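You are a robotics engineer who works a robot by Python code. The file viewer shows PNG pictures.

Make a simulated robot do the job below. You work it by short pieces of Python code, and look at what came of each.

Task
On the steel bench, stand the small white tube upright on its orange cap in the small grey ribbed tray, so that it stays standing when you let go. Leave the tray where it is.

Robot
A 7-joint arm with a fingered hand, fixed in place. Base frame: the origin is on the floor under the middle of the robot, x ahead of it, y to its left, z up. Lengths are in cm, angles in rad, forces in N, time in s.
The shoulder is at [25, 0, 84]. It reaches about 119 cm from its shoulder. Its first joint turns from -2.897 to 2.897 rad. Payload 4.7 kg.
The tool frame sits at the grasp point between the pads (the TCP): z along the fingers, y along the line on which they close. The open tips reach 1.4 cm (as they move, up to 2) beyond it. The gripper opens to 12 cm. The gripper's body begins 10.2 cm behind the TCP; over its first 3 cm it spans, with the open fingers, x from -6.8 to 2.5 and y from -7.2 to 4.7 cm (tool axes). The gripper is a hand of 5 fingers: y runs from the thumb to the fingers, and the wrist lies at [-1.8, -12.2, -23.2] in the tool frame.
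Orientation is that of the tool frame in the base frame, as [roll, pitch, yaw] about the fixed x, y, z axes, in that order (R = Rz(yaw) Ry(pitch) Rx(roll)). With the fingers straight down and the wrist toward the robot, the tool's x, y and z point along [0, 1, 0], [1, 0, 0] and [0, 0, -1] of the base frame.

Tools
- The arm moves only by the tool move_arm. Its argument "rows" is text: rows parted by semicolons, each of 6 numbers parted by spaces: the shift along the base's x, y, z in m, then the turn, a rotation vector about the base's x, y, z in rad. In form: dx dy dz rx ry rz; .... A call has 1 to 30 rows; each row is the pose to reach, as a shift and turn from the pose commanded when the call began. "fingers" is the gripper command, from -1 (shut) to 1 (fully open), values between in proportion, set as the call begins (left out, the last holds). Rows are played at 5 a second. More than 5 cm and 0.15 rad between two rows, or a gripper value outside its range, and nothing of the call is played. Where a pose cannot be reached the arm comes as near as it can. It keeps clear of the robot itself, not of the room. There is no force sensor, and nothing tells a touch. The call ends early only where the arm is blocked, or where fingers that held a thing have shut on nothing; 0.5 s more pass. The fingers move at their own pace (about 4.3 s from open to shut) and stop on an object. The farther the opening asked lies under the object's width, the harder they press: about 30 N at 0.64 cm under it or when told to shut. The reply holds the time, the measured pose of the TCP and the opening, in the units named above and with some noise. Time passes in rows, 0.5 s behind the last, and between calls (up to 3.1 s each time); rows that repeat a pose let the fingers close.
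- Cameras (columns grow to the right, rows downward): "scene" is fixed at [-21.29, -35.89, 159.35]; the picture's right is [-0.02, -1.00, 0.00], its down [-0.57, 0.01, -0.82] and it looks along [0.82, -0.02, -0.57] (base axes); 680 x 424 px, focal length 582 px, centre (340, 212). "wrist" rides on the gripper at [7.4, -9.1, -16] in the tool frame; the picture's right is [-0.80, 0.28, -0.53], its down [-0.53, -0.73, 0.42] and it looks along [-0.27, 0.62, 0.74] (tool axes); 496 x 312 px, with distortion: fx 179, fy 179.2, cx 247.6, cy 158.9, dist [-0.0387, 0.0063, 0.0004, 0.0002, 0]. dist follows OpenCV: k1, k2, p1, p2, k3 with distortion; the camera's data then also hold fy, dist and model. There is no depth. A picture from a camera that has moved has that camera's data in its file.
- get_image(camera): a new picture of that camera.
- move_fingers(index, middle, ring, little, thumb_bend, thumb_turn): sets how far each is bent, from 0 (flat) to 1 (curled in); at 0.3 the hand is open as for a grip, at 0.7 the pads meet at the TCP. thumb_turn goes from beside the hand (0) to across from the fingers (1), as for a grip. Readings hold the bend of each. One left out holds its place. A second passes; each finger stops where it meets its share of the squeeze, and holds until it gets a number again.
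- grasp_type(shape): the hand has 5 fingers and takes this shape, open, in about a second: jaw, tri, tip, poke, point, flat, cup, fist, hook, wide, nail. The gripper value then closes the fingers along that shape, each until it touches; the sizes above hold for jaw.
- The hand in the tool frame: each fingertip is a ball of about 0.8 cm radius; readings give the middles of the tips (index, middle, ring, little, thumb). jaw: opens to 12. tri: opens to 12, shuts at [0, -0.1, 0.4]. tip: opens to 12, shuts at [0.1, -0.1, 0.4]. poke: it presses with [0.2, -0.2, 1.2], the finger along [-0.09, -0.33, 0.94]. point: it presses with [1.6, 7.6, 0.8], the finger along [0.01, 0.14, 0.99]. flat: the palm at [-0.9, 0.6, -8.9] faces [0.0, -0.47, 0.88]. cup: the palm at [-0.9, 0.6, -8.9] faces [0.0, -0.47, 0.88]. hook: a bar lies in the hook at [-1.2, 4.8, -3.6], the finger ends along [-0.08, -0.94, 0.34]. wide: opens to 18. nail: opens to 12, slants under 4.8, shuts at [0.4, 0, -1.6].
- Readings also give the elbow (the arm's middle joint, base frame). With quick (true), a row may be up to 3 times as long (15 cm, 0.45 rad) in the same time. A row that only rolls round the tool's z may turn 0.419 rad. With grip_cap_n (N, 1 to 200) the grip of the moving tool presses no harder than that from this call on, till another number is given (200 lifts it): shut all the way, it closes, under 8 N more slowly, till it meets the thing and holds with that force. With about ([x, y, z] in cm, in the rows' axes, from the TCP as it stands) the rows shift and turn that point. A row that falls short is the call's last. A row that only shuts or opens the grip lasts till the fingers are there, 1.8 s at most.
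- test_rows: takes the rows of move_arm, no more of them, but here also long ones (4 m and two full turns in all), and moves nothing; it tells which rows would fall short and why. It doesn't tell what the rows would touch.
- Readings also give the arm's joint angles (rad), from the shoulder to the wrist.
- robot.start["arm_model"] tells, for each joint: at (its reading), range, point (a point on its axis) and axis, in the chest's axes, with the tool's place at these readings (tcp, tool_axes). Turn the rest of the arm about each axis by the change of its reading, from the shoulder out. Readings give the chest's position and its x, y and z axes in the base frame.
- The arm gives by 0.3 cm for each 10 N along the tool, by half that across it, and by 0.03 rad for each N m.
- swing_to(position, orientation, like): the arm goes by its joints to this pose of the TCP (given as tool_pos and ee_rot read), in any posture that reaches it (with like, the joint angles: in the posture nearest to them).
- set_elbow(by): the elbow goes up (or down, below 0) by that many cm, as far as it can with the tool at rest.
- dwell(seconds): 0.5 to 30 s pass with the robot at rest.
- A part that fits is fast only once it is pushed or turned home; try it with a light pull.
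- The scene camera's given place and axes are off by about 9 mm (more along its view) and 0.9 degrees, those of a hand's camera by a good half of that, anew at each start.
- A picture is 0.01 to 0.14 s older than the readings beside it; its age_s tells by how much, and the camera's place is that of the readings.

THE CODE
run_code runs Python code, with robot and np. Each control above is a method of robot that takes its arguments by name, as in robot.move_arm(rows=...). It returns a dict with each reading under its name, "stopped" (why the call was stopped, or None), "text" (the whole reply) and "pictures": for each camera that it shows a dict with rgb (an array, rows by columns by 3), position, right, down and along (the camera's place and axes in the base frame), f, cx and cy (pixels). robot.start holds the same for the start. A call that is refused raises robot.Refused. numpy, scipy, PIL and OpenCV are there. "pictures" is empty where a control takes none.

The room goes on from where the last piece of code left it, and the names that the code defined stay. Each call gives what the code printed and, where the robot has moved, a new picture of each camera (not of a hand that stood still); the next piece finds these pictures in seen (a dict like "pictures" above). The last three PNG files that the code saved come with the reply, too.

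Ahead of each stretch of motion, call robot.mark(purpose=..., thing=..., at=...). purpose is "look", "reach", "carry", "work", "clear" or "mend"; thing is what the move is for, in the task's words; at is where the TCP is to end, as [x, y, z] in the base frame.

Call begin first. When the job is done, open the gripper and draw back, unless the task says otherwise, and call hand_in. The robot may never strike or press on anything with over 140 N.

Request:
begin()

```text
The code runs in /workdir/runs/start0.
t: 0.0
tool_pos: [88.51, 8.68, 110.8]
ee_rot: [-3.14, -0.001, 1.571]
finger_gap: 11.96
shape: jaw
bend: [0.3, 0.3, 0.3, 0.3, 0.3, 0.97]
fingertips: [[0.63, 6.82, 0.38], [-1.3, 6.74, 0.48], [-3.27, 6.89, -0.02], [-5.11, 6.74, -2.19], [0.02, -6.9, 0.26]]
joint angles: [-0.133, -0.003, 0.176, 1.442, -0.103, 0.888, 0.171]
elbow: [33.07, 1.04, 131.69]
chest position: [25.0, 0.07, 83.97]
chest axes: [[1.0, 0.0, -0.0001], [0.0, 1.0, 0.0], [0.0001, 0.0, 1.0]]
at 0 s; pictures: scene, wrist
```

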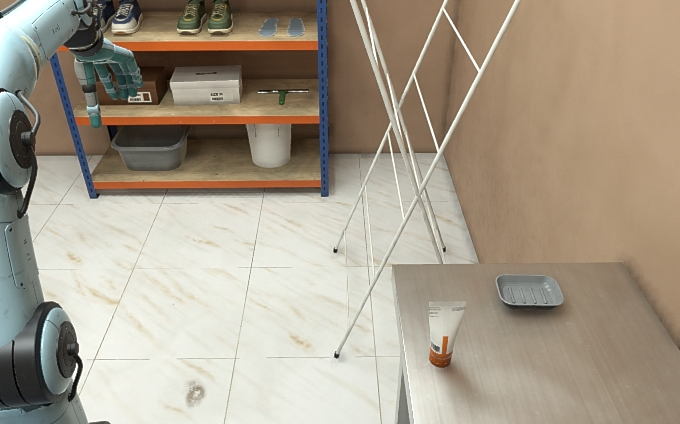

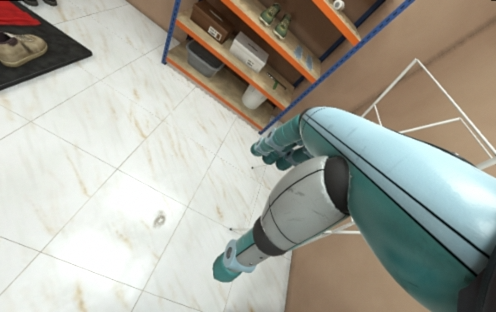

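```python
import numpy as np, cv2
from PIL import Image
s=robot.start
print(s.keys())
for k,v in s.items():
    if k not in('pictures','text'): print(k,v)
for c,p in s['pictures'].items():
    print(c,{k:v for k,v in p.items() if k!='rgb'})
def crop(p,x0,y0,x1,y1,sc,name):
    im=Image.fromarray(np.asarray(p['rgb']).astype(np.uint8)).crop((x0,y0,x1,y1)).resize(((x1-x0)*sc,(y1-y0)*sc),Image.BICUBIC); im.save(name)
P0=s['pictures']
crop(P0['scene'],380,240,680,424,4,'a.png')
crop(P0['scene'],410,290,490,380,10,'b.png')
crop(P0['scene'],480,260,580,320,10,'c.png')
```

```text
dict_keys(['stopped', 'text', 't', 'tool_pos', 'ee_rot', 'finger_gap', 'shape', 'bend', 'fingertips', 'joint angles', 'elbow', 'chest position', 'chest axes', 'pictures', 'arm_model'])
stopped None
t 0.0
tool_pos [88.51, 8.68, 110.8]
ee_rot [-3.14, -0.001, 1.571]
finger_gap 11.96
shape jaw
bend [0.3, 0.3, 0.3, 0.3, 0.3, 0.97]
fingertips [[0.63, 6.82, 0.38], [-1.3, 6.74, 0.48], [-3.27, 6.89, -0.02], [-5.11, 6.74, -2.19], [0.02, -6.9, 0.26]]
joint angles [-0.133, -0.003, 0.176, 1.442, -0.103, 0.888, 0.171]
elbow [33.07, 1.04, 131.69]
chest position [25.0, 0.07, 83.97]
chest axes [[1.0, 0.0, -0.0001], [0.0, 1.0, 0.0], [0.0001, 0.0, 1.0]]
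arm_model {'at': [-0.13212, -0.00419, 0.17663, 1.44129, -0.10228, 0.88907, 0.17034], 'range': [[-2.86234, 2.86234], [-1.46608, 2.05949], [-0.45379, 1.65806], [0.03491, 2.56563], [-2.86234, 2.86234], [-2.00713, 2.00713], [-3.00197, 3.00197]], 'point': [[-0.01, 0.0, -15.99], [-0.01, 0.0, 0.01], [-0.11, -0.02, 24.39], [8.18, 1.08, 47.68], [22.06, 2.93, 51.34], [51.18, 6.8, 50.08], [55.4, 6.8, 44.49]], 'axis': [[0.0001, 0.0, -1.0], [-0.1317, 0.9913, 0.0], [-0.1317, 0.9913, 0.0], [-0.1317, 0.9913, 0.0], [0.9904, 0.1316, -0.0427], [-0.1354, 0.9855, -0.102], [0.6018, 0.0, -0.7986]], 'slides': [False, False, False, False, False, False, False], 'tcp': [63.43, 8.58, 26.85], 'tool_axes': [[0.0, 1.0, 0.0], [1.0, 0.0, 0.0], [0.0, 0.0, -1.0]]}
scene {'position': array([-21.29, -35.89, 159.35]), 'right': array([-0.021 , -0.9998,  0.    ]), 'down': array([-0.5719,  0.012 , -0.8203]), 'along': array([ 0.8201, -0.0172, -0.572 ]), 'f': 582.5, 'cx': 340.0, 'cy': 212.0, 'age_s': 0.051}
wrist {'position': array([ 79.42,  16.11, 126.77]), 'right': array([ 0.2799, -0.8038,  0.525 ]), 'down': array([-0.7329, -0.5321, -0.4239]), 'along': array([ 0.6201, -0.2661, -0.738 ]), 'f': 179.0, 'cx': 247.6, 'cy': 158.9, 'fy': 179.2, 'dist': array([-0.0387,  0.0063,  0.0004,  0.0002,  0.    ]), 'model': 'radial', 'age_s': 0.027}
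at 0 s; pictures: a.png, b.png, c.png
```

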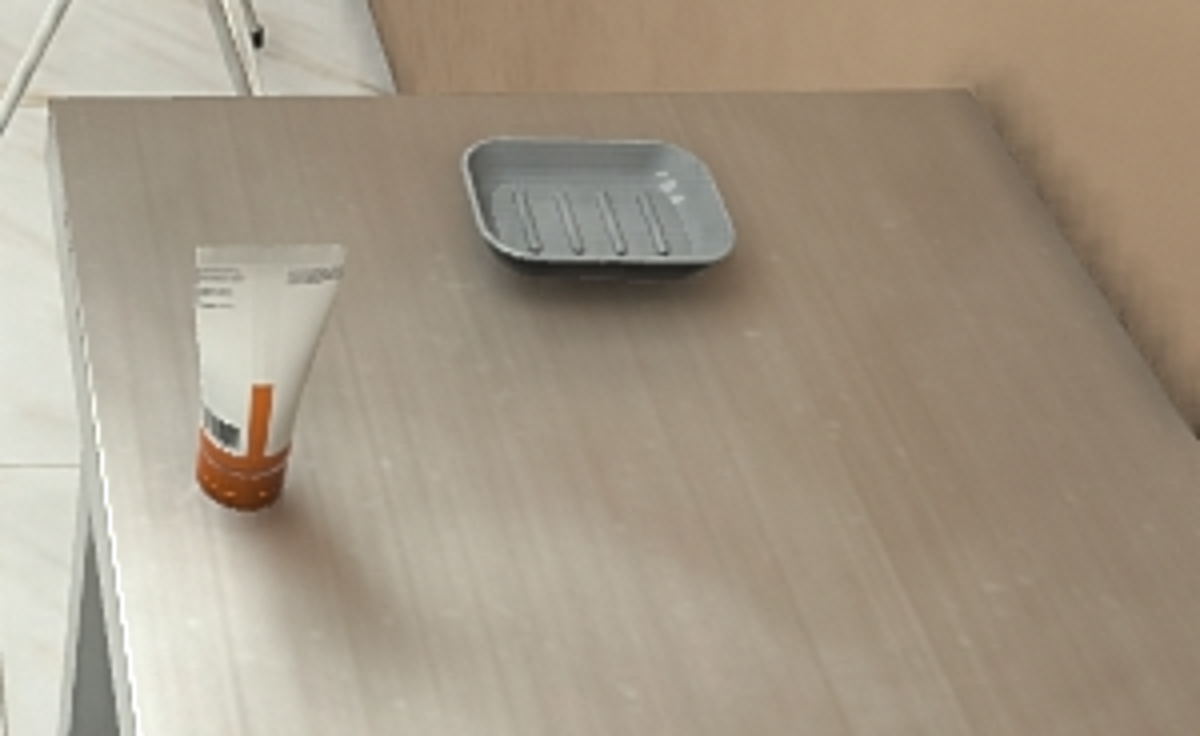

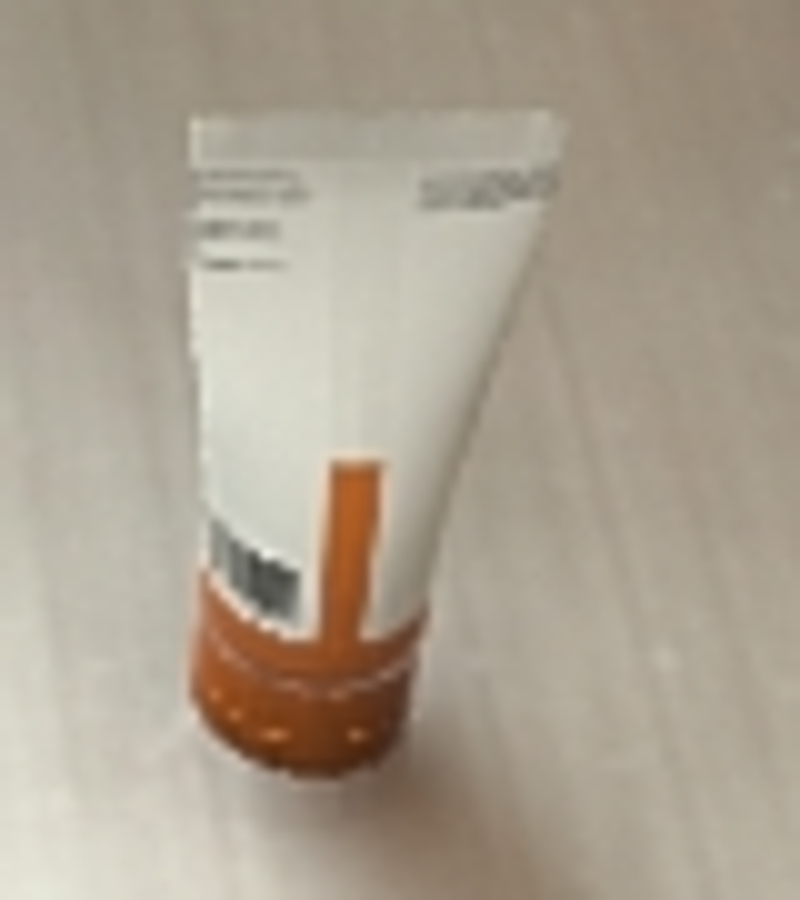

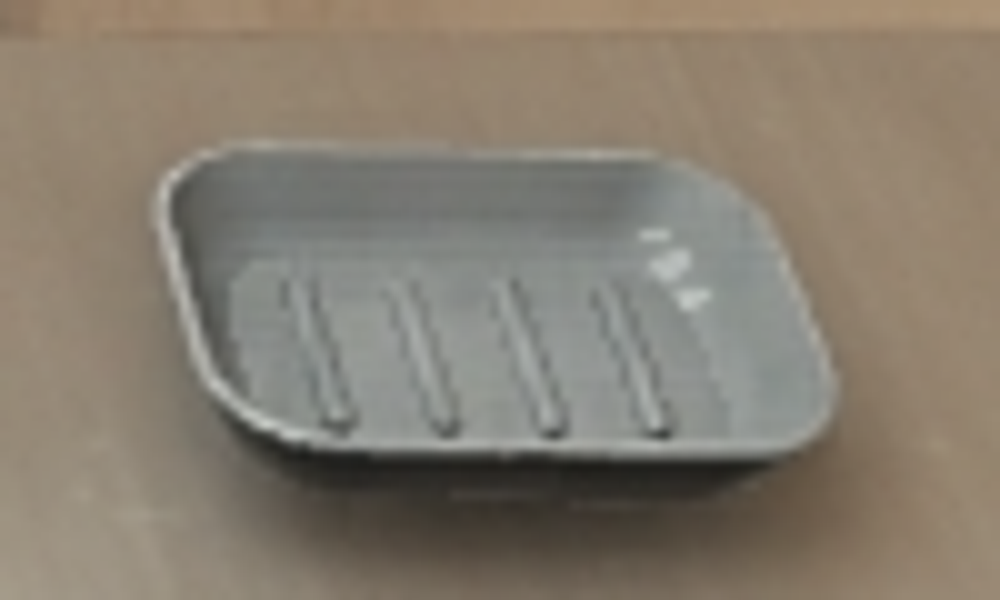

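```python
def ray(p,u,v):
    if 'dist' in p:
        K=np.array([[p['f'],0,p['cx']],[0,p['fy'],p['cy']],[0,0,1]])
        x,y=cv2.undistortPoints(np.array([[[u,v]]],float),K,np.array(p['dist']))[0,0]
    else: x,y=(u-p['cx'])/p['f'],(v-p['cy'])/p['f']
    d=np.array(p['along'])+x*np.array(p['right'])+y*np.array(p['down'])
    return np.array(p['position'],float),d/np.linalg.norm(d)
def onz(p,u,v,z):
    o,d=ray(p,u,v); return o+d*(z-o[2])/d[2]
def proj(p,X):
    X=np.atleast_2d(X)-np.array(p['position'])
    c=np.stack([X@p['right'],X@p['down'],X@p['along']],1)
    if 'dist' in p:
        K=np.array([[p['f'],0,p['cx']],[0,p['fy'],p['cy']],[0,0,1]])
        return cv2.projectPoints(c,np.zeros(3),np.zeros(3),K,np.array(p['dist']))[0][:,0]
    return np.stack([p['cx']+p['f']*c[:,0]/c[:,2],p['cy']+p['f']*c[:,1]/c[:,2]],1)
np.set_printoptions(precision=2,suppress=True)
S=P0['scene']
for z in (60,70,75,80,85,90):
    b=onz(S,440.3,359,z)
    o,d=ray(S,448,301.5); top=o+d*(b[0]-o[0])/d[0]
    print(z,'base',b,'capw',np.linalg.norm(onz(S,429.3,358,z)-onz(S,451.3,358,z)),'top',top,'tray',onz(S,528,295,z),'w',np.linalg.norm(onz(S,497,290,z+2.5)-onz(S,561,290,z+2.5)),'corners',onz(S,392.5,265,z),onz(S,622,262,z),onz(S,413,423,z))
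for uv in [(336,356),(335,251),(444,251),(325,197),(95,198),(447,153),(478,260),(195,393)]: print(uv,onz(S,*uv,0))
crop(P0['scene'],0,0,680,424,2,'a.png')
crop(P0['wrist'],0,0,496,312,3,'b.png')
```

```text
60 base [ 64.43 -59.65  60.  ] capw 4.825535959967308 top [ 64.43 -59.51  77.19] tray [ 84.25 -84.66  60.  ] w 15.606602027887657 corners [ 96.43 -52.21  60.  ] [  96.38 -113.25   60.  ] [ 48.47 -51.68  60.  ]
70 base [ 55.8  -57.26  70.  ] capw 4.339825244318868 top [ 55.8  -57.14  85.46] tray [ 73.63 -79.75  70.  ] w 13.995182097284923 corners [ 84.58 -50.57  70.  ] [  84.53 -105.46   70.  ] [ 41.45 -50.09  70.  ]
75 base [ 51.49 -56.07  75.  ] capw 4.0969698864946436 top [ 51.49 -55.95  89.6 ] tray [ 68.32 -77.3   75.  ] w 13.189472131983543 corners [ 78.65 -49.75  75.  ] [  78.61 -101.57   75.  ] [ 37.94 -49.3   75.  ]
80 base [ 47.18 -54.87  80.  ] capw 3.8541145286704195 top [ 47.18 -54.76  93.73] tray [ 63.01 -74.84  80.  ] w 12.383762166682162 corners [ 72.73 -48.92  80.  ] [ 72.69 -97.67  80.  ] [ 34.43 -48.5   80.  ]
85 base [ 42.86 -53.67  85.  ] capw 3.611259170846203 top [ 42.86 -53.57  97.87] tray [ 57.7  -72.39  85.  ] w 11.578052201380794 corners [ 66.8 -48.1  85. ] [ 66.77 -93.78  85.  ] [ 30.92 -47.71  85.  ]
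90 base [ 38.55 -52.48  90.  ] capw 3.368403813021972 top [ 38.55 -52.38 102.  ] tray [ 52.38 -69.93  90.  ] w 10.77234223607942 corners [ 60.88 -47.28  90.  ] [ 60.84 -89.89  90.  ] [ 27.41 -46.91  90.  ]
(336, 356) [118.33 -37.41   0.  ]
(335, 251) [177.48 -37.88   0.  ]
(444, 251) [176.48 -85.43   0.  ]
(325, 197) [220.35 -33.51   0.  ]
(95, 198) [221.85  80.4    0.  ]
(447, 153) [ 263.62 -101.75    0.  ]
(478, 260) [170.05 -98.94   0.  ]
(195, 393) [103.51   9.48   0.  ]
at 0 s; pictures: a.png, b.png
```

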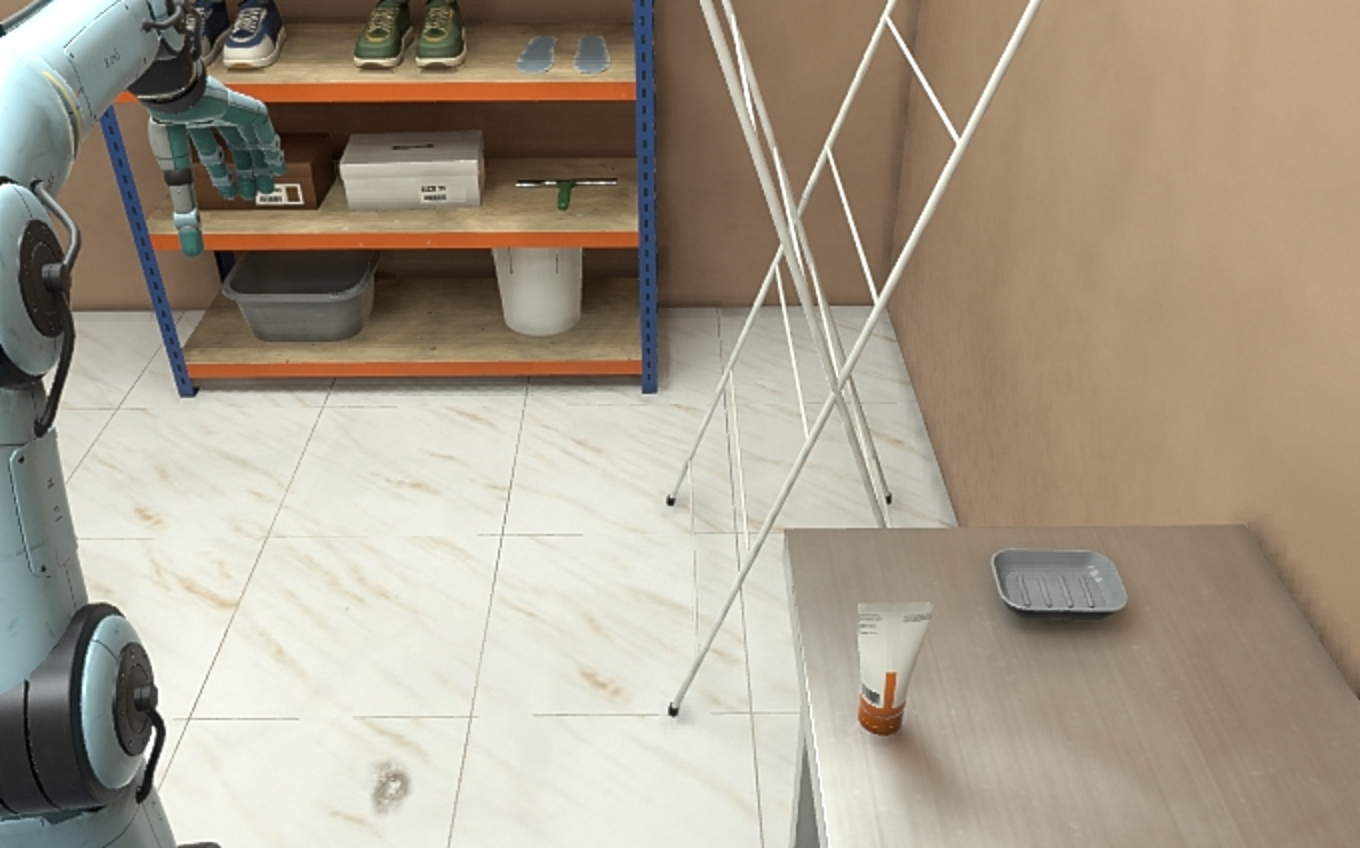

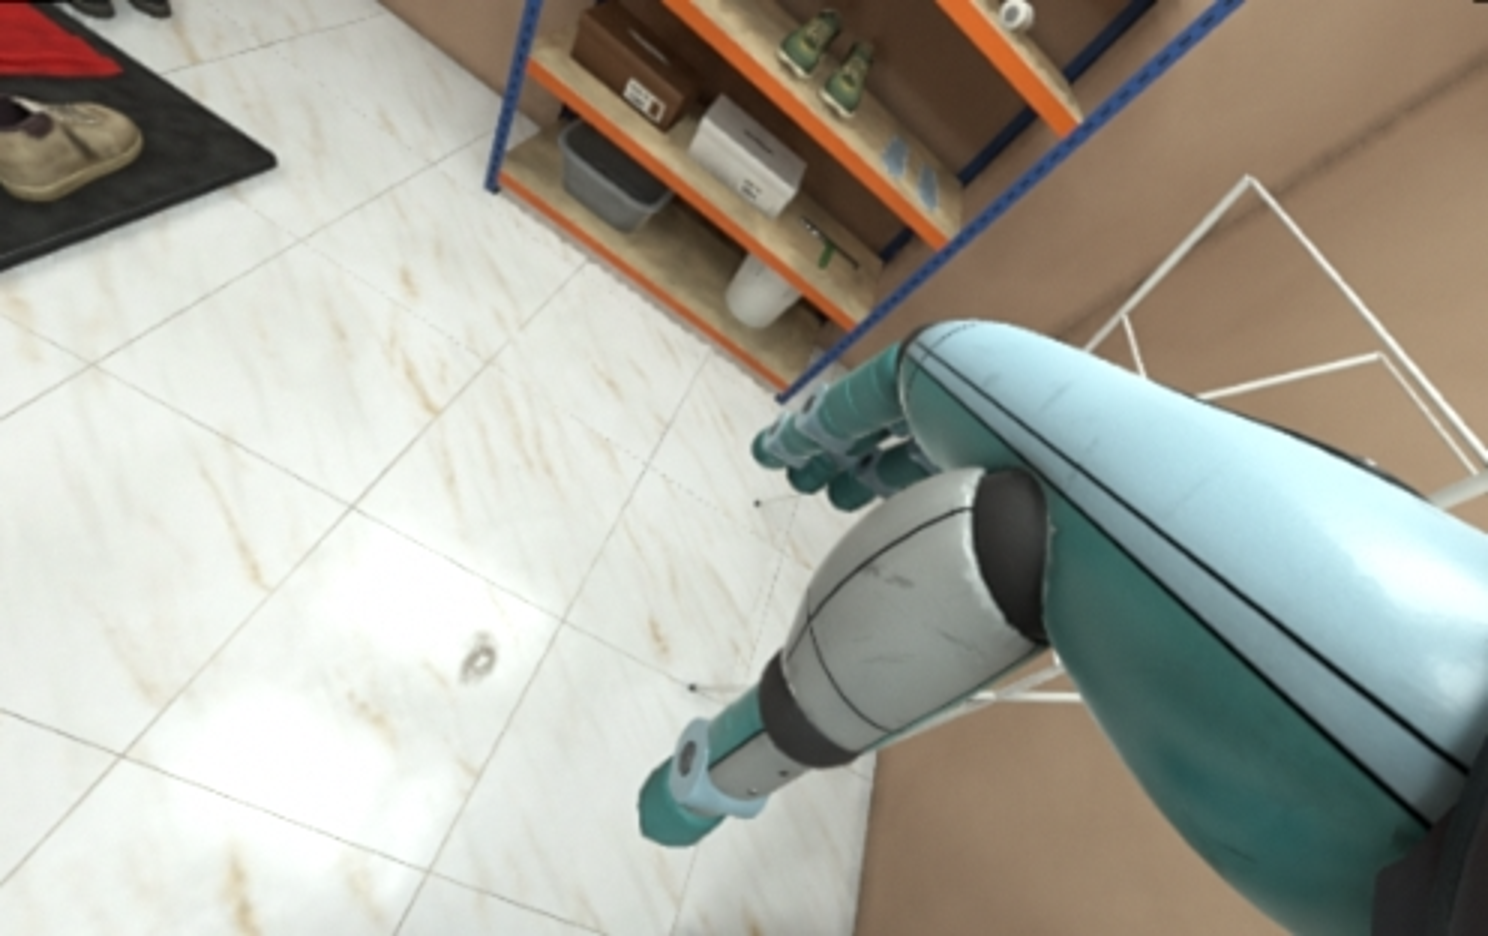

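```python
from scipy.spatial.transform import Rotation as Rot
def rows_txt(R): return '; '.join(' '.join('%.5f'%v for v in r) for r in R)
p0=np.array([88.5,8.65,110.8])
def tr(pts):
    R=[list((np.array(p[:3])-p0)/100)+[0,0,p[3]] for p in pts]
    r=robot.test_rows(rows=rows_txt(R)); print(r['text']); return r
r=tr([[43,-54,112,0],[43,-54,92,0],[43,-54,99,0],[58,-72,99,0],[58,-72,92,0]])
print(r.keys())
# average a few scene pictures for a cleaner view
def avg(cam,n=8):
    ims=[]
    for i in range(n):
        r=robot.get_image(camera=cam); p=r['pictures'][cam]; ims.append(np.asarray(p['rgb'],float))
    q=dict(p); q['rgb']=np.mean(ims,0); return q,r
S0,r=avg('scene',4); print(r['text'])
crop(S0,60,0,180,140,7,'a.png')
print(proj(S0,[p0+np.array([f[1],f[0],-f[2]]) for f in s['fingertips']]))
```

```text
every row is in reach
fingertips at the last pose, as now bent (base frame): [[64.7, -71.4, 91.6], [64.7, -73.4, 91.5], [64.8, -75.4, 92.0], [64.6, -77.2, 94.2], [51.0, -72.1, 91.7]]
dict_keys(['stopped', 'text', 'every row is in reach', 'fingertips at the last pose, as now bent (base frame)', 'pictures'])
taken
[[114.24  88.67]
 [123.44  89.19]
 [132.55  86.59]
 [139.11  76.98]
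 [ 96.04 116.59]]
at 0 s; pictures: scene, wrist, a.png
```

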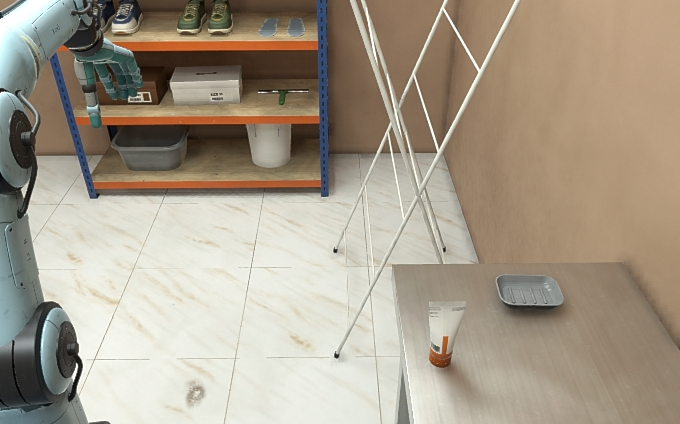

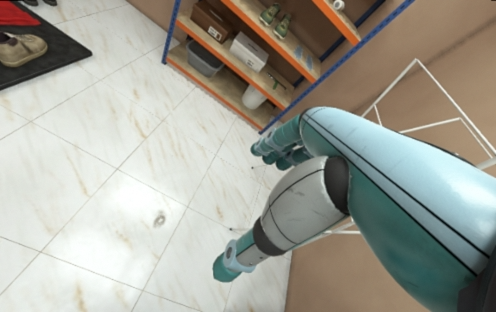

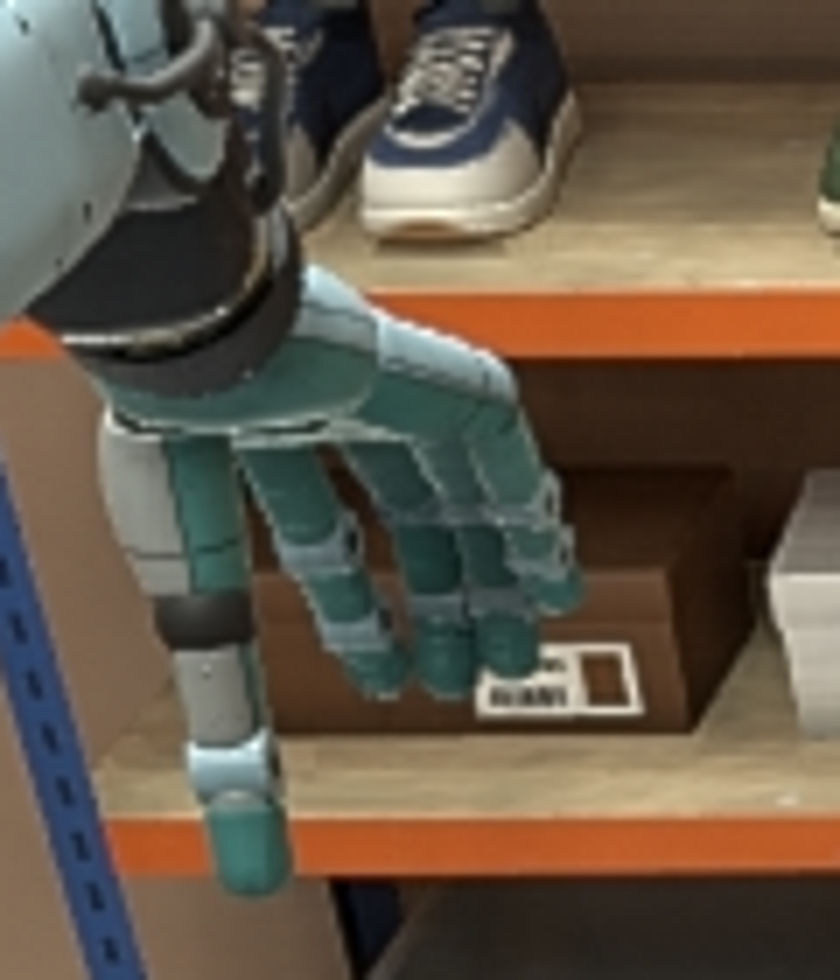

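```python
LOG=[]
W0=P0['wrist']
cur=np.array([88.5,8.65,110.8])
def line(to,n,**kw):
    global cur
    to=np.array(to,float); t=np.arange(1,n+1)/n; w=(1-np.cos(np.pi*t))/2
    R=[list((to-cur)*k/100)+[0,0,0] for k in w]
    r=robot.move_arm(rows=rows_txt(R),**kw); cur=to; print(r['text']); return r
robot.mark(purpose='reach',thing='small white tube',at=[43,-54,92])
r=robot.grasp_type(shape='tri'); print(r['text'])
r1=line([43.5,-54,111],26,fingers=0.3)
S1,_=avg('scene',4); W1,_=avg('wrist',4)
crop(W1,0,0,496,312,3,'a.png'); crop(S1,340,100,680,424,4,'b.png')
```

```text
t: 0.9
tool_pos: [88.5, 8.68, 110.81]
ee_rot: [-3.14, -0.001, 1.571]
finger_gap: 11.87
shape: tri
bend: [0.31, 0.3, 0.94, 0.92, 0.31, 0.97]
fingertips: [[1.0, 6.78, 0.37], [-1.06, 6.72, 0.52], [-3.06, -0.92, -6.41], [-4.25, -1.1, -6.53], [0.0, -6.9, 0.16]]
joint angles: [-0.133, -0.005, 0.176, 1.442, -0.103, 0.888, 0.171]
elbow: [33.07, 1.04, 131.69]
chest position: [25.0, 0.07, 83.97]
chest axes: [[1.0, 0.0, -0.0001], [0.0, 1.0, 0.0], [0.0001, 0.0, 1.0]]
t: 6.8
tool_pos: [43.47, -54.15, 111.03]
ee_rot: [-3.14, -0.001, 1.571]
finger_gap: 7.92
shape: tri
bend: [0.44, 0.44, 0.95, 0.96, 0.43, 0.99]
fingertips: [[1.02, 4.66, 0.46], [-1.1, 4.64, 0.57], [-2.99, -0.81, -6.64], [-4.28, -0.94, -7.25], [0.01, -4.73, 0.39]]
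joint angles: [1.461, 0.091, 0.188, 1.306, 0.644, 1.494, -1.491]
elbow: [26.38, -12.95, 130.37]
joints allow a turn about the tool's z of: [3.316, -0.873]
chest position: [25.0, 0.06, 83.97]
chest axes: [[1.0, 0.0, -0.0001], [0.0, 1.0, 0.0001], [0.0001, -0.0001, 1.0]]
at 7 s; pictures: scene, wrist, a.png, b.png
```

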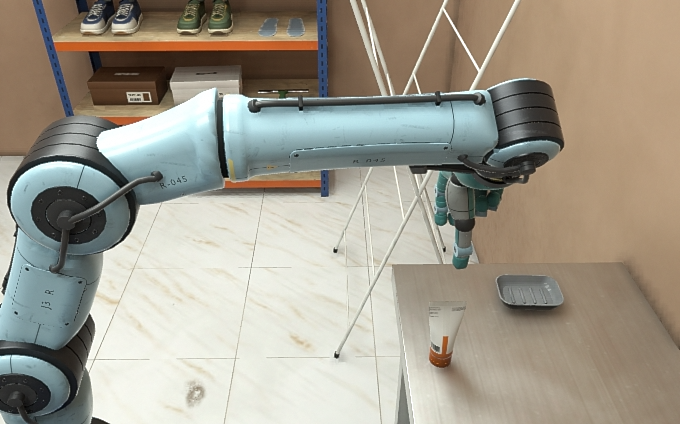

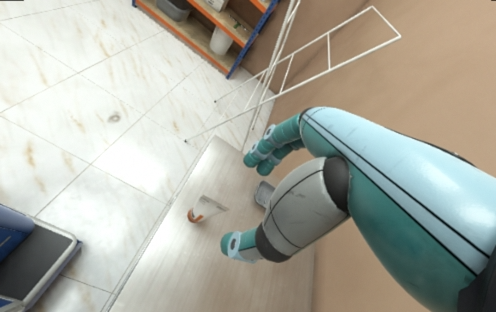

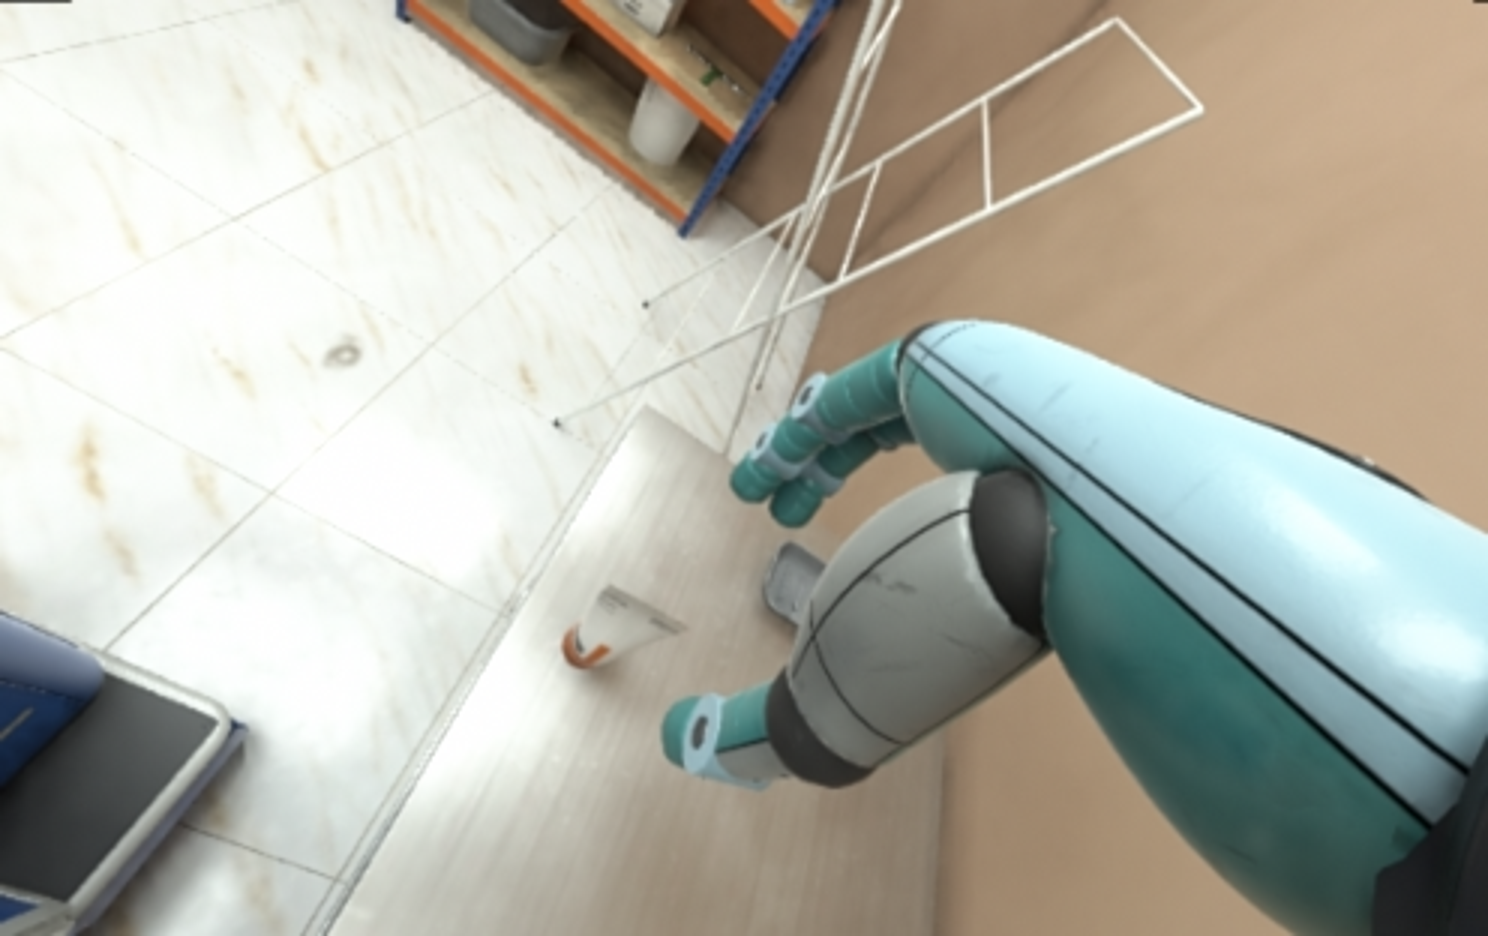

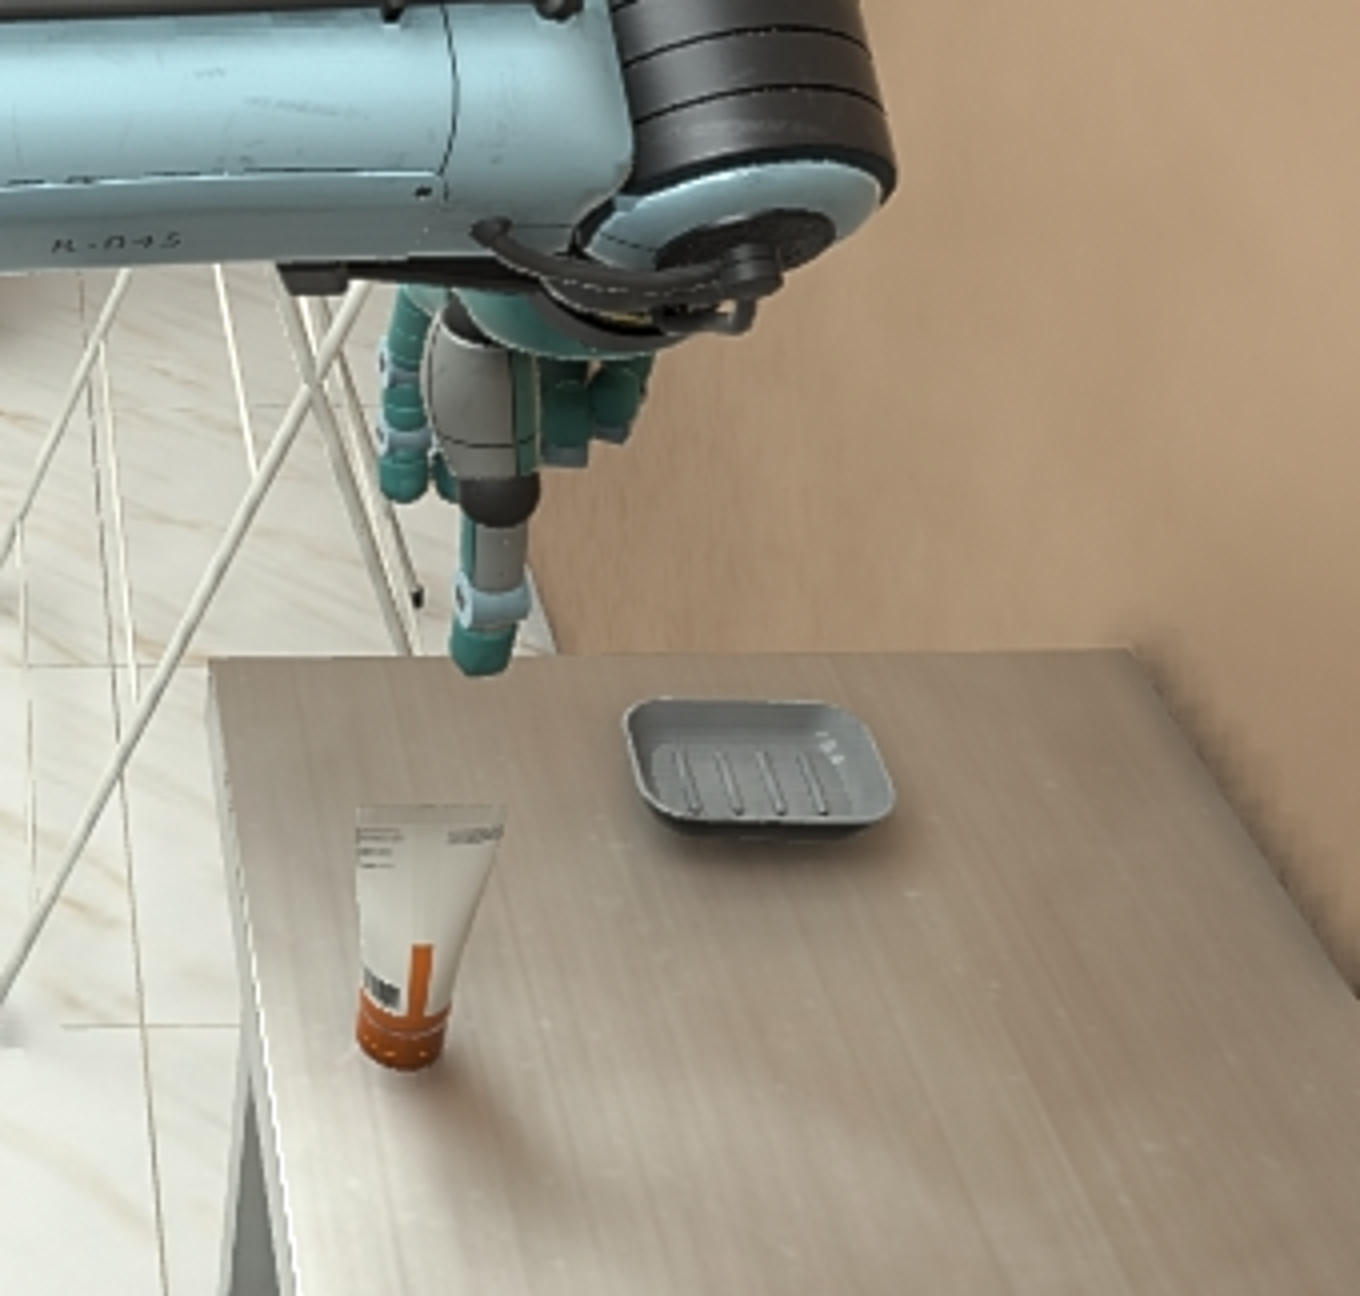

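```python
print({k:v for k,v in W1.items() if k!='rgb'})
crop(W1,175,125,295,265,10,'a.png'); crop(S1,420,180,520,380,7,'b.png'); crop(W0,200,120,310,290,8,'c.png')
```

```text
{'position': array([ 34.51, -46.67, 127.06]), 'right': array([ 0.28, -0.8 ,  0.52]), 'down': array([-0.73, -0.53, -0.43]), 'along': array([ 0.62, -0.27, -0.74]), 'f': 179.0, 'cx': 247.6, 'cy': 158.9, 'fy': 179.2, 'dist': array([-0.04,  0.01,  0.  ,  0.  ,  0.  ]), 'model': 'radial', 'age_s': 0.034}
at 7 s; pictures: a.png, b.png, c.png
```

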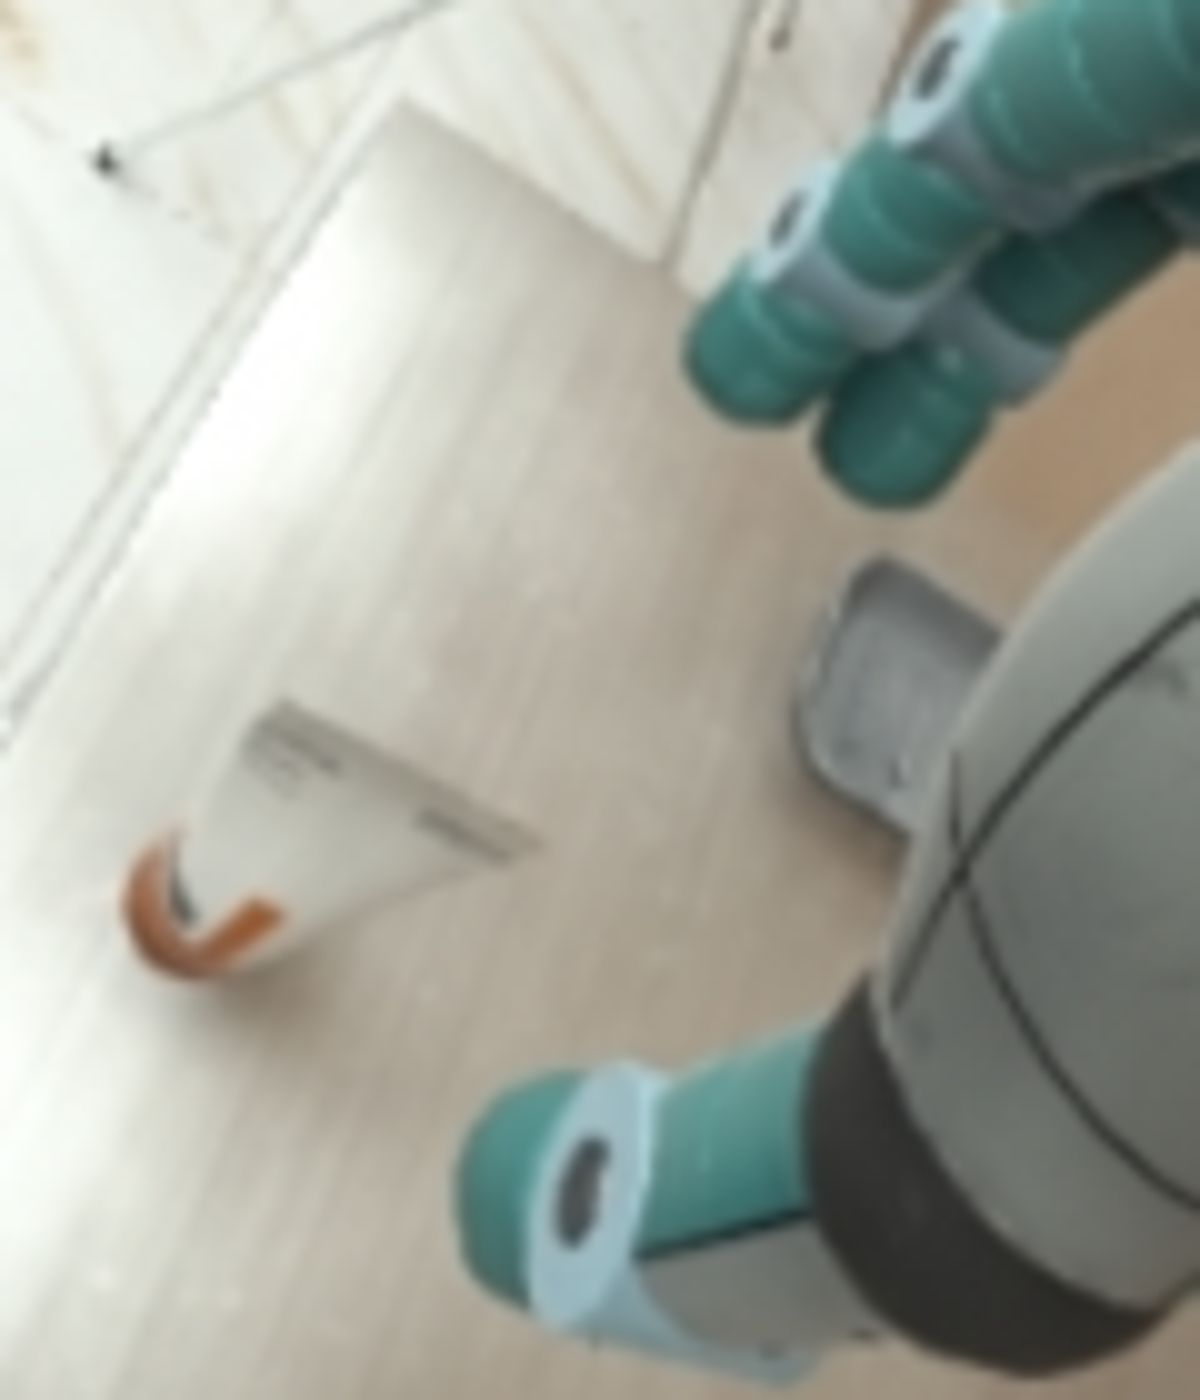

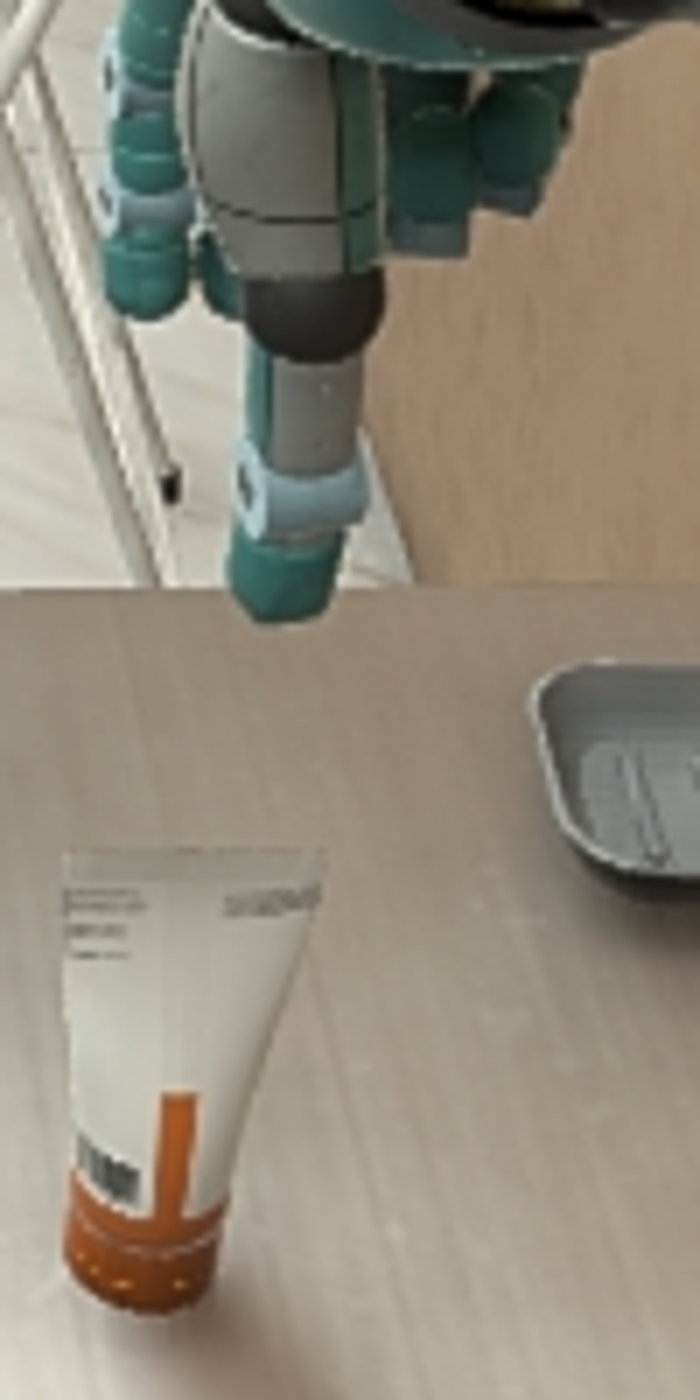

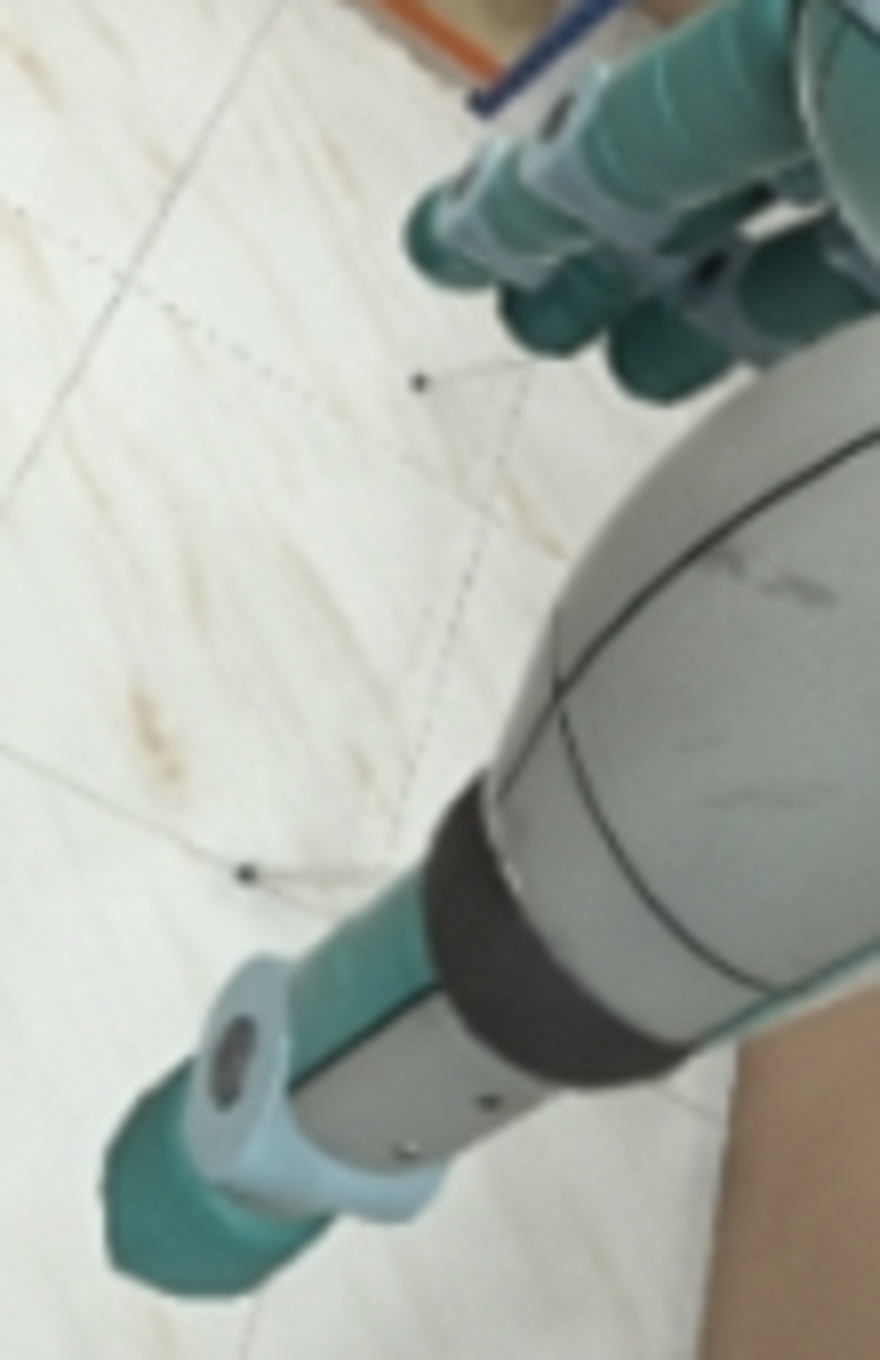

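```python
from scipy.optimize import least_squares
def dark(p,u,v,r=3):
    g=np.asarray(p['rgb'],float).mean(2); u0,v0=int(u),int(v)
    a=g[v0-r:v0+r+1,u0-r:u0+r+1]; w=np.clip((np.median(a)+a.min())/2+0.2*(np.median(a)-a.min())-a,0,None)
    yy,xx=np.mgrid[v0-r:v0+r+1,u0-r:u0+r+1]
    return ((w*xx).sum()/w.sum()+.5,(w*yy).sum()/w.sum()+.5)
def toolT(r): return np.array(r['tool_pos']),Rot.from_euler('xyz',r['ee_rot']).as_matrix()
def tipw(r,i):
    t,R=toolT(r); return t+R@np.array(r['fingertips'][i])
def corr(p,x):
    q=dict(p); M=np.stack([p['right'],p['down'],p['along']],1)
    q['position']=np.array(p['position'])+M@x[:3]; M2=M@Rot.from_rotvec(x[3:6]).as_matrix()
    q['right'],q['down'],q['along']=M2.T; return q
known=[] # (pic, X, uv, sigma)
for i,uv in enumerate([(114.7,95.4),(123.6,95.7),(132.6,92.9),(139.3,83.9),(95.7,122.5)]): known.append((S0,tipw(s,i),uv,1.0))
known+= [(S1,tipw(r1,0),(420+145/7,180+281/7),1.0),(S1,tipw(r1,4),(420+282/7,180+573/7),1.2)]
known+= [(W1,tipw(r1,0),(175+75.7,125+35.5),1.0),(W1,tipw(r1,1),(175+88.6,125+44.0),1.0),(W1,tipw(r1,4),(175+56,125+119.3),1.8)]
known+= [(W0,tipw(s,0),(200+460/8,120+237/8),1.0),(W0,tipw(s,1),(200+552/8,120+305/8),1.0),(W0,tipw(s,2),(200+660/8,120+352/8),1.0),(W0,tipw(s,4),(200+198/8,120+1190/8),2.0)]
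obs={
 'footA':[(S0,dark(S0,336,355),.5),(W0,dark(W0,230.7,229.2),.4),(W1,dark(W1,185.4,141),.4)],
 'footB':[(S0,dark(S0,335,250),.5),(W0,dark(W0,252.4,167.8),.4),(W1,dark(W1,215.3,101.3),.4)],
 'footC':[(S0,dark(S0,444.5,249.5),.7),(W1,(253,129),.7)],
 'stain':[(S0,dark(S0,195,393,16),1.5),(W0,dark(W0,159.5,219.5,10),.8),(W1,dark(W1,114,118,8),.8)],
 'shelfR':[(S0,(325,196),1),(W0,(260.2,133.2),.8),(W1,(227.7,78.3),.8)],
 'shelfL':[(S0,(94,198),1),(W0,(164,63.5),.8),(W1,(134.3,6.7),.8)],
 'bench':[(S0,(392.3,264.7),.6),(W1,(215.3,134.6),.6)],
 'topL':[(S0,(429.1,301.6),.5),(W1,(203.6,194.7),.5)],
 'topR':[(S0,(466.9,301.2),.5),(W1,(229.8,209.0),.6)],
 'stripe':[(S0,(445.7,336.2),.5),(W1,(202.3,215.5),.5)],
}
names=list(obs)
def tri_(L):
    A=np.zeros((3,3));b=np.zeros(3)
    for p,uv,_ in L:
        o,d=ray(p,*uv);M=np.eye(3)-np.outer(d,d);A+=M;b+=M@o
    return np.linalg.solve(A,b)
zpri={'footA':(1,.7),'footB':(1,.7),'footC':(1,.7),'stain':(0,.1),'shelfR':(0,1),'shelfL':(0,1)}
def BA():
    global XS,XW,PT
    names=list(obs)
    def C(p,x): return corr(p,x[6:12] if 'dist' in p else x[:6])
    def res(x):
        o=list(x[:12]/np.array([.6,.6,1.0,.01,.01,.01,.35,.35,.5,.006,.006,.006]))
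        for p,X,uv,sg in known: o+=list((proj(C(p,x),X)[0]-uv)/sg)
        for i,n in enumerate(names):
            X=x[12+3*i:15+3*i]
            for p,uv,sg in obs[n]: o+=list((proj(C(p,x),X)[0]-uv)/sg)
            if n in zpri: o.append((X[2]-zpri[n][0])/zpri[n][1])
        o.append((x[12+3*names.index('topL')+2]-x[12+3*names.index('topR')+2])/.05)
        return np.array(o)
    x0=np.concatenate([np.zeros(12)]+[tri_(obs[n]) for n in names])
    f=least_squares(res,x0,x_scale='jac'); x=f.x; sd=np.sqrt(np.diag(np.linalg.inv(f.jac.T@f.jac)))
    XS,XW=x[:6],x[6:12]; PT={n:x[12+3*i:15+3*i] for i,n in enumerate(names)}
    print('scene',XS[:3],np.degrees(XS[3:]),'wrist',XW[:3],np.degrees(XW[3:]),'cost',f.cost,len(f.fun)-len(x))
    for i,n in enumerate(names): print(n,PT[n],sd[12+3*i:15+3*i])
    print(f.fun)
BA()
Sc=corr(S0,XS)
c=(PT['topL']+PT['topR'])/2; d=PT['topL']-PT['topR']; print(c,d,np.degrees(np.arctan2(-d[0],d[1])))
for z in np.arange(83,88,.5): print(z,onz(Sc,440.2,359.8,z),onz(Sc,441.5,367.8,z),onz(Sc,527.2,296,z+.6))
```

```text
scene [ 1.08 -0.52 -1.17] [ 0.38 -0.19 -0.34] wrist [-0.15  0.13  0.56] [-0.13  0.32 -0.55] cost 12.840152273472317 55
footA [119.82 -38.3    0.78] [0.53 0.44 0.44]
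footB [179.6  -38.36   0.98] [0.83 0.55 0.54]
footC [180.04 -86.6    0.99] [1.34 0.73 0.7 ]
stain [104.78   9.09   0.  ] [0.5 0.5 0.1]
shelfR [226.58 -33.53  -0.16] [1.65 0.73 0.89]
shelfL [225.5  82.5  -0.1] [1.57 1.01 0.9 ]
bench [ 75.23 -49.97  79.68] [1.12 0.22 1.04]
topL [ 48.69 -52.98  93.78] [0.22 0.12 0.32]
topR [ 48.74 -59.18  93.78] [0.23 0.16 0.32]
stripe [ 47.12 -56.11  87.28] [0.23 0.15 0.37]
[ 1.8  -0.86 -1.17  0.67 -0.33 -0.6  -0.42  0.38  1.11 -0.38  0.92 -1.59
 -0.27 -0.29 -0.09 -0.02 -0.08  0.28 -0.25 -0.12  0.23  0.3   0.47  0.57
 -0.45 -1.13 -0.16  0.95 -0.18  1.99  0.43 -0.51  0.58 -0.6  -0.15 -0.26
  0.09 -0.58 -0.33 -0.83 -0.36  0.14  0.64  0.05  0.05  0.01 -0.31 -0.28
  0.3   0.66 -0.22  0.04  0.07 -0.02 -0.08 -0.05  0.1   0.21 -0.01 -0.12
  0.21  0.33 -0.3  -0.21  0.25  0.03  0.02 -0.65 -0.17  0.32 -0.5   0.47
 -0.16  0.45 -0.29 -0.32 -0.1  -0.47  0.12 -0.1   0.13  0.04 -0.13 -0.16
  0.64  0.1  -0.57 -0.51 -0.16 -0.1   0.15  0.22  0.06 -0.01 -0.07 -0.04
  0.04]
[ 48.71 -56.08  93.78] [-0.05  6.21  0.  ] 0.4522858159318158
83.0 [ 45.73 -55.38  83.  ] [ 43.98 -55.33  83.  ] [ 60.82 -74.5   83.6 ]
83.5 [ 45.29 -55.26  83.5 ] [ 43.56 -55.21  83.5 ] [ 60.29 -74.26  84.1 ]
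84.0 [ 44.85 -55.14  84.  ] [ 43.13 -55.09  84.  ] [ 59.75 -74.01  84.6 ]
84.5 [ 44.42 -55.02  84.5 ] [ 42.71 -54.97  84.5 ] [ 59.21 -73.77  85.1 ]
85.0 [ 43.98 -54.9   85.  ] [ 42.28 -54.85  85.  ] [ 58.67 -73.52  85.6 ]
85.5 [ 43.54 -54.78  85.5 ] [ 41.86 -54.73  85.5 ] [ 58.13 -73.28  86.1 ]
86.0 [ 43.11 -54.67  86.  ] [ 41.43 -54.61  86.  ] [ 57.59 -73.03  86.6 ]
86.5 [ 42.67 -54.55  86.5 ] [ 41.  -54.5  86.5] [ 57.05 -72.79  87.1 ]
87.0 [ 42.23 -54.43  87.  ] [ 40.58 -54.38  87.  ] [ 56.51 -72.55  87.6 ]
87.5 [ 41.79 -54.31  87.5 ] [ 40.15 -54.26  87.5 ] [ 55.98 -72.3   88.1 ]
at 7 s; pictures: none, as the robot has not moved
```

```python
t,R=toolT(r1)
Sc=corr(S1,XS)
for uv in [(481.1,216.4),(481.1,211.5),(492,210.5)]:
    o,d=ray(Sc,*uv); o=R.T@(o-t); d=R.T@d
    print([o+d*(y-o[1])/d[1] for y in(-1,0,1,2)])
print(proj(Sc,[tipw(r1,i) for i in range(5)]))
# index finger joints (side discs) by both cameras
Wc=corr(W1,XW)
for a,b in [((420+108/7,180+197/7),(175+78.7,125+22)),((420+110/7,180+82/7),(175+93.8,125+7))]:
    print(R.T@(tri_([(Sc,a,1),(Wc,b,1)])-t))
# tube outline widths
for v,(ul,ur) in {306.5:(429.1,465.8),318:(429.3,461.5),330:(429.8,456.8),345:(430.2,453.2)}.items():
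    L=[]
    for u in (ul,ur):
        o,d=ray(Sc,u,v); L.append(o+d*(48.7-o[0])/d[0])
    print(L)
```

```text
[array([-3.03, -1.  , -4.23]), array([-3.34,  0.  , -3.54]), array([-3.65,  1.  , -2.84]), array([-3.97,  2.  , -2.14])]
[array([-2.91, -1.  , -5.04]), array([-3.22,  0.  , -4.35]), array([-3.54,  1.  , -3.67]), array([-3.85,  2.  , -2.98])]
[array([-4.36, -1.  , -5.19]), array([-4.7 ,  0.  , -4.51]), array([-5.03,  1.  , -3.83]), array([-5.37,  2.  , -3.14])]
[[441.18 220.72]
 [455.4  221.32]
 [483.06 200.8 ]
 [493.6  197.45]
 [459.75 260.51]]
[ 2.04  5.02 -1.54]
[ 2.17  5.31 -4.25]
[array([ 48.7 , -53.02,  92.67]), array([ 48.7 , -59.15,  92.6 ])]
[array([ 48.7 , -53.29,  90.02]), array([ 48.7 , -58.76,  89.95])]
[array([ 48.7 , -53.64,  87.15]), array([ 48.7 , -58.29,  87.1 ])]
[array([ 48.7 , -54.04,  83.44]), array([ 48.7 , -58.09,  83.39])]
at 7 s; pictures: none, as the robot has not moved
```

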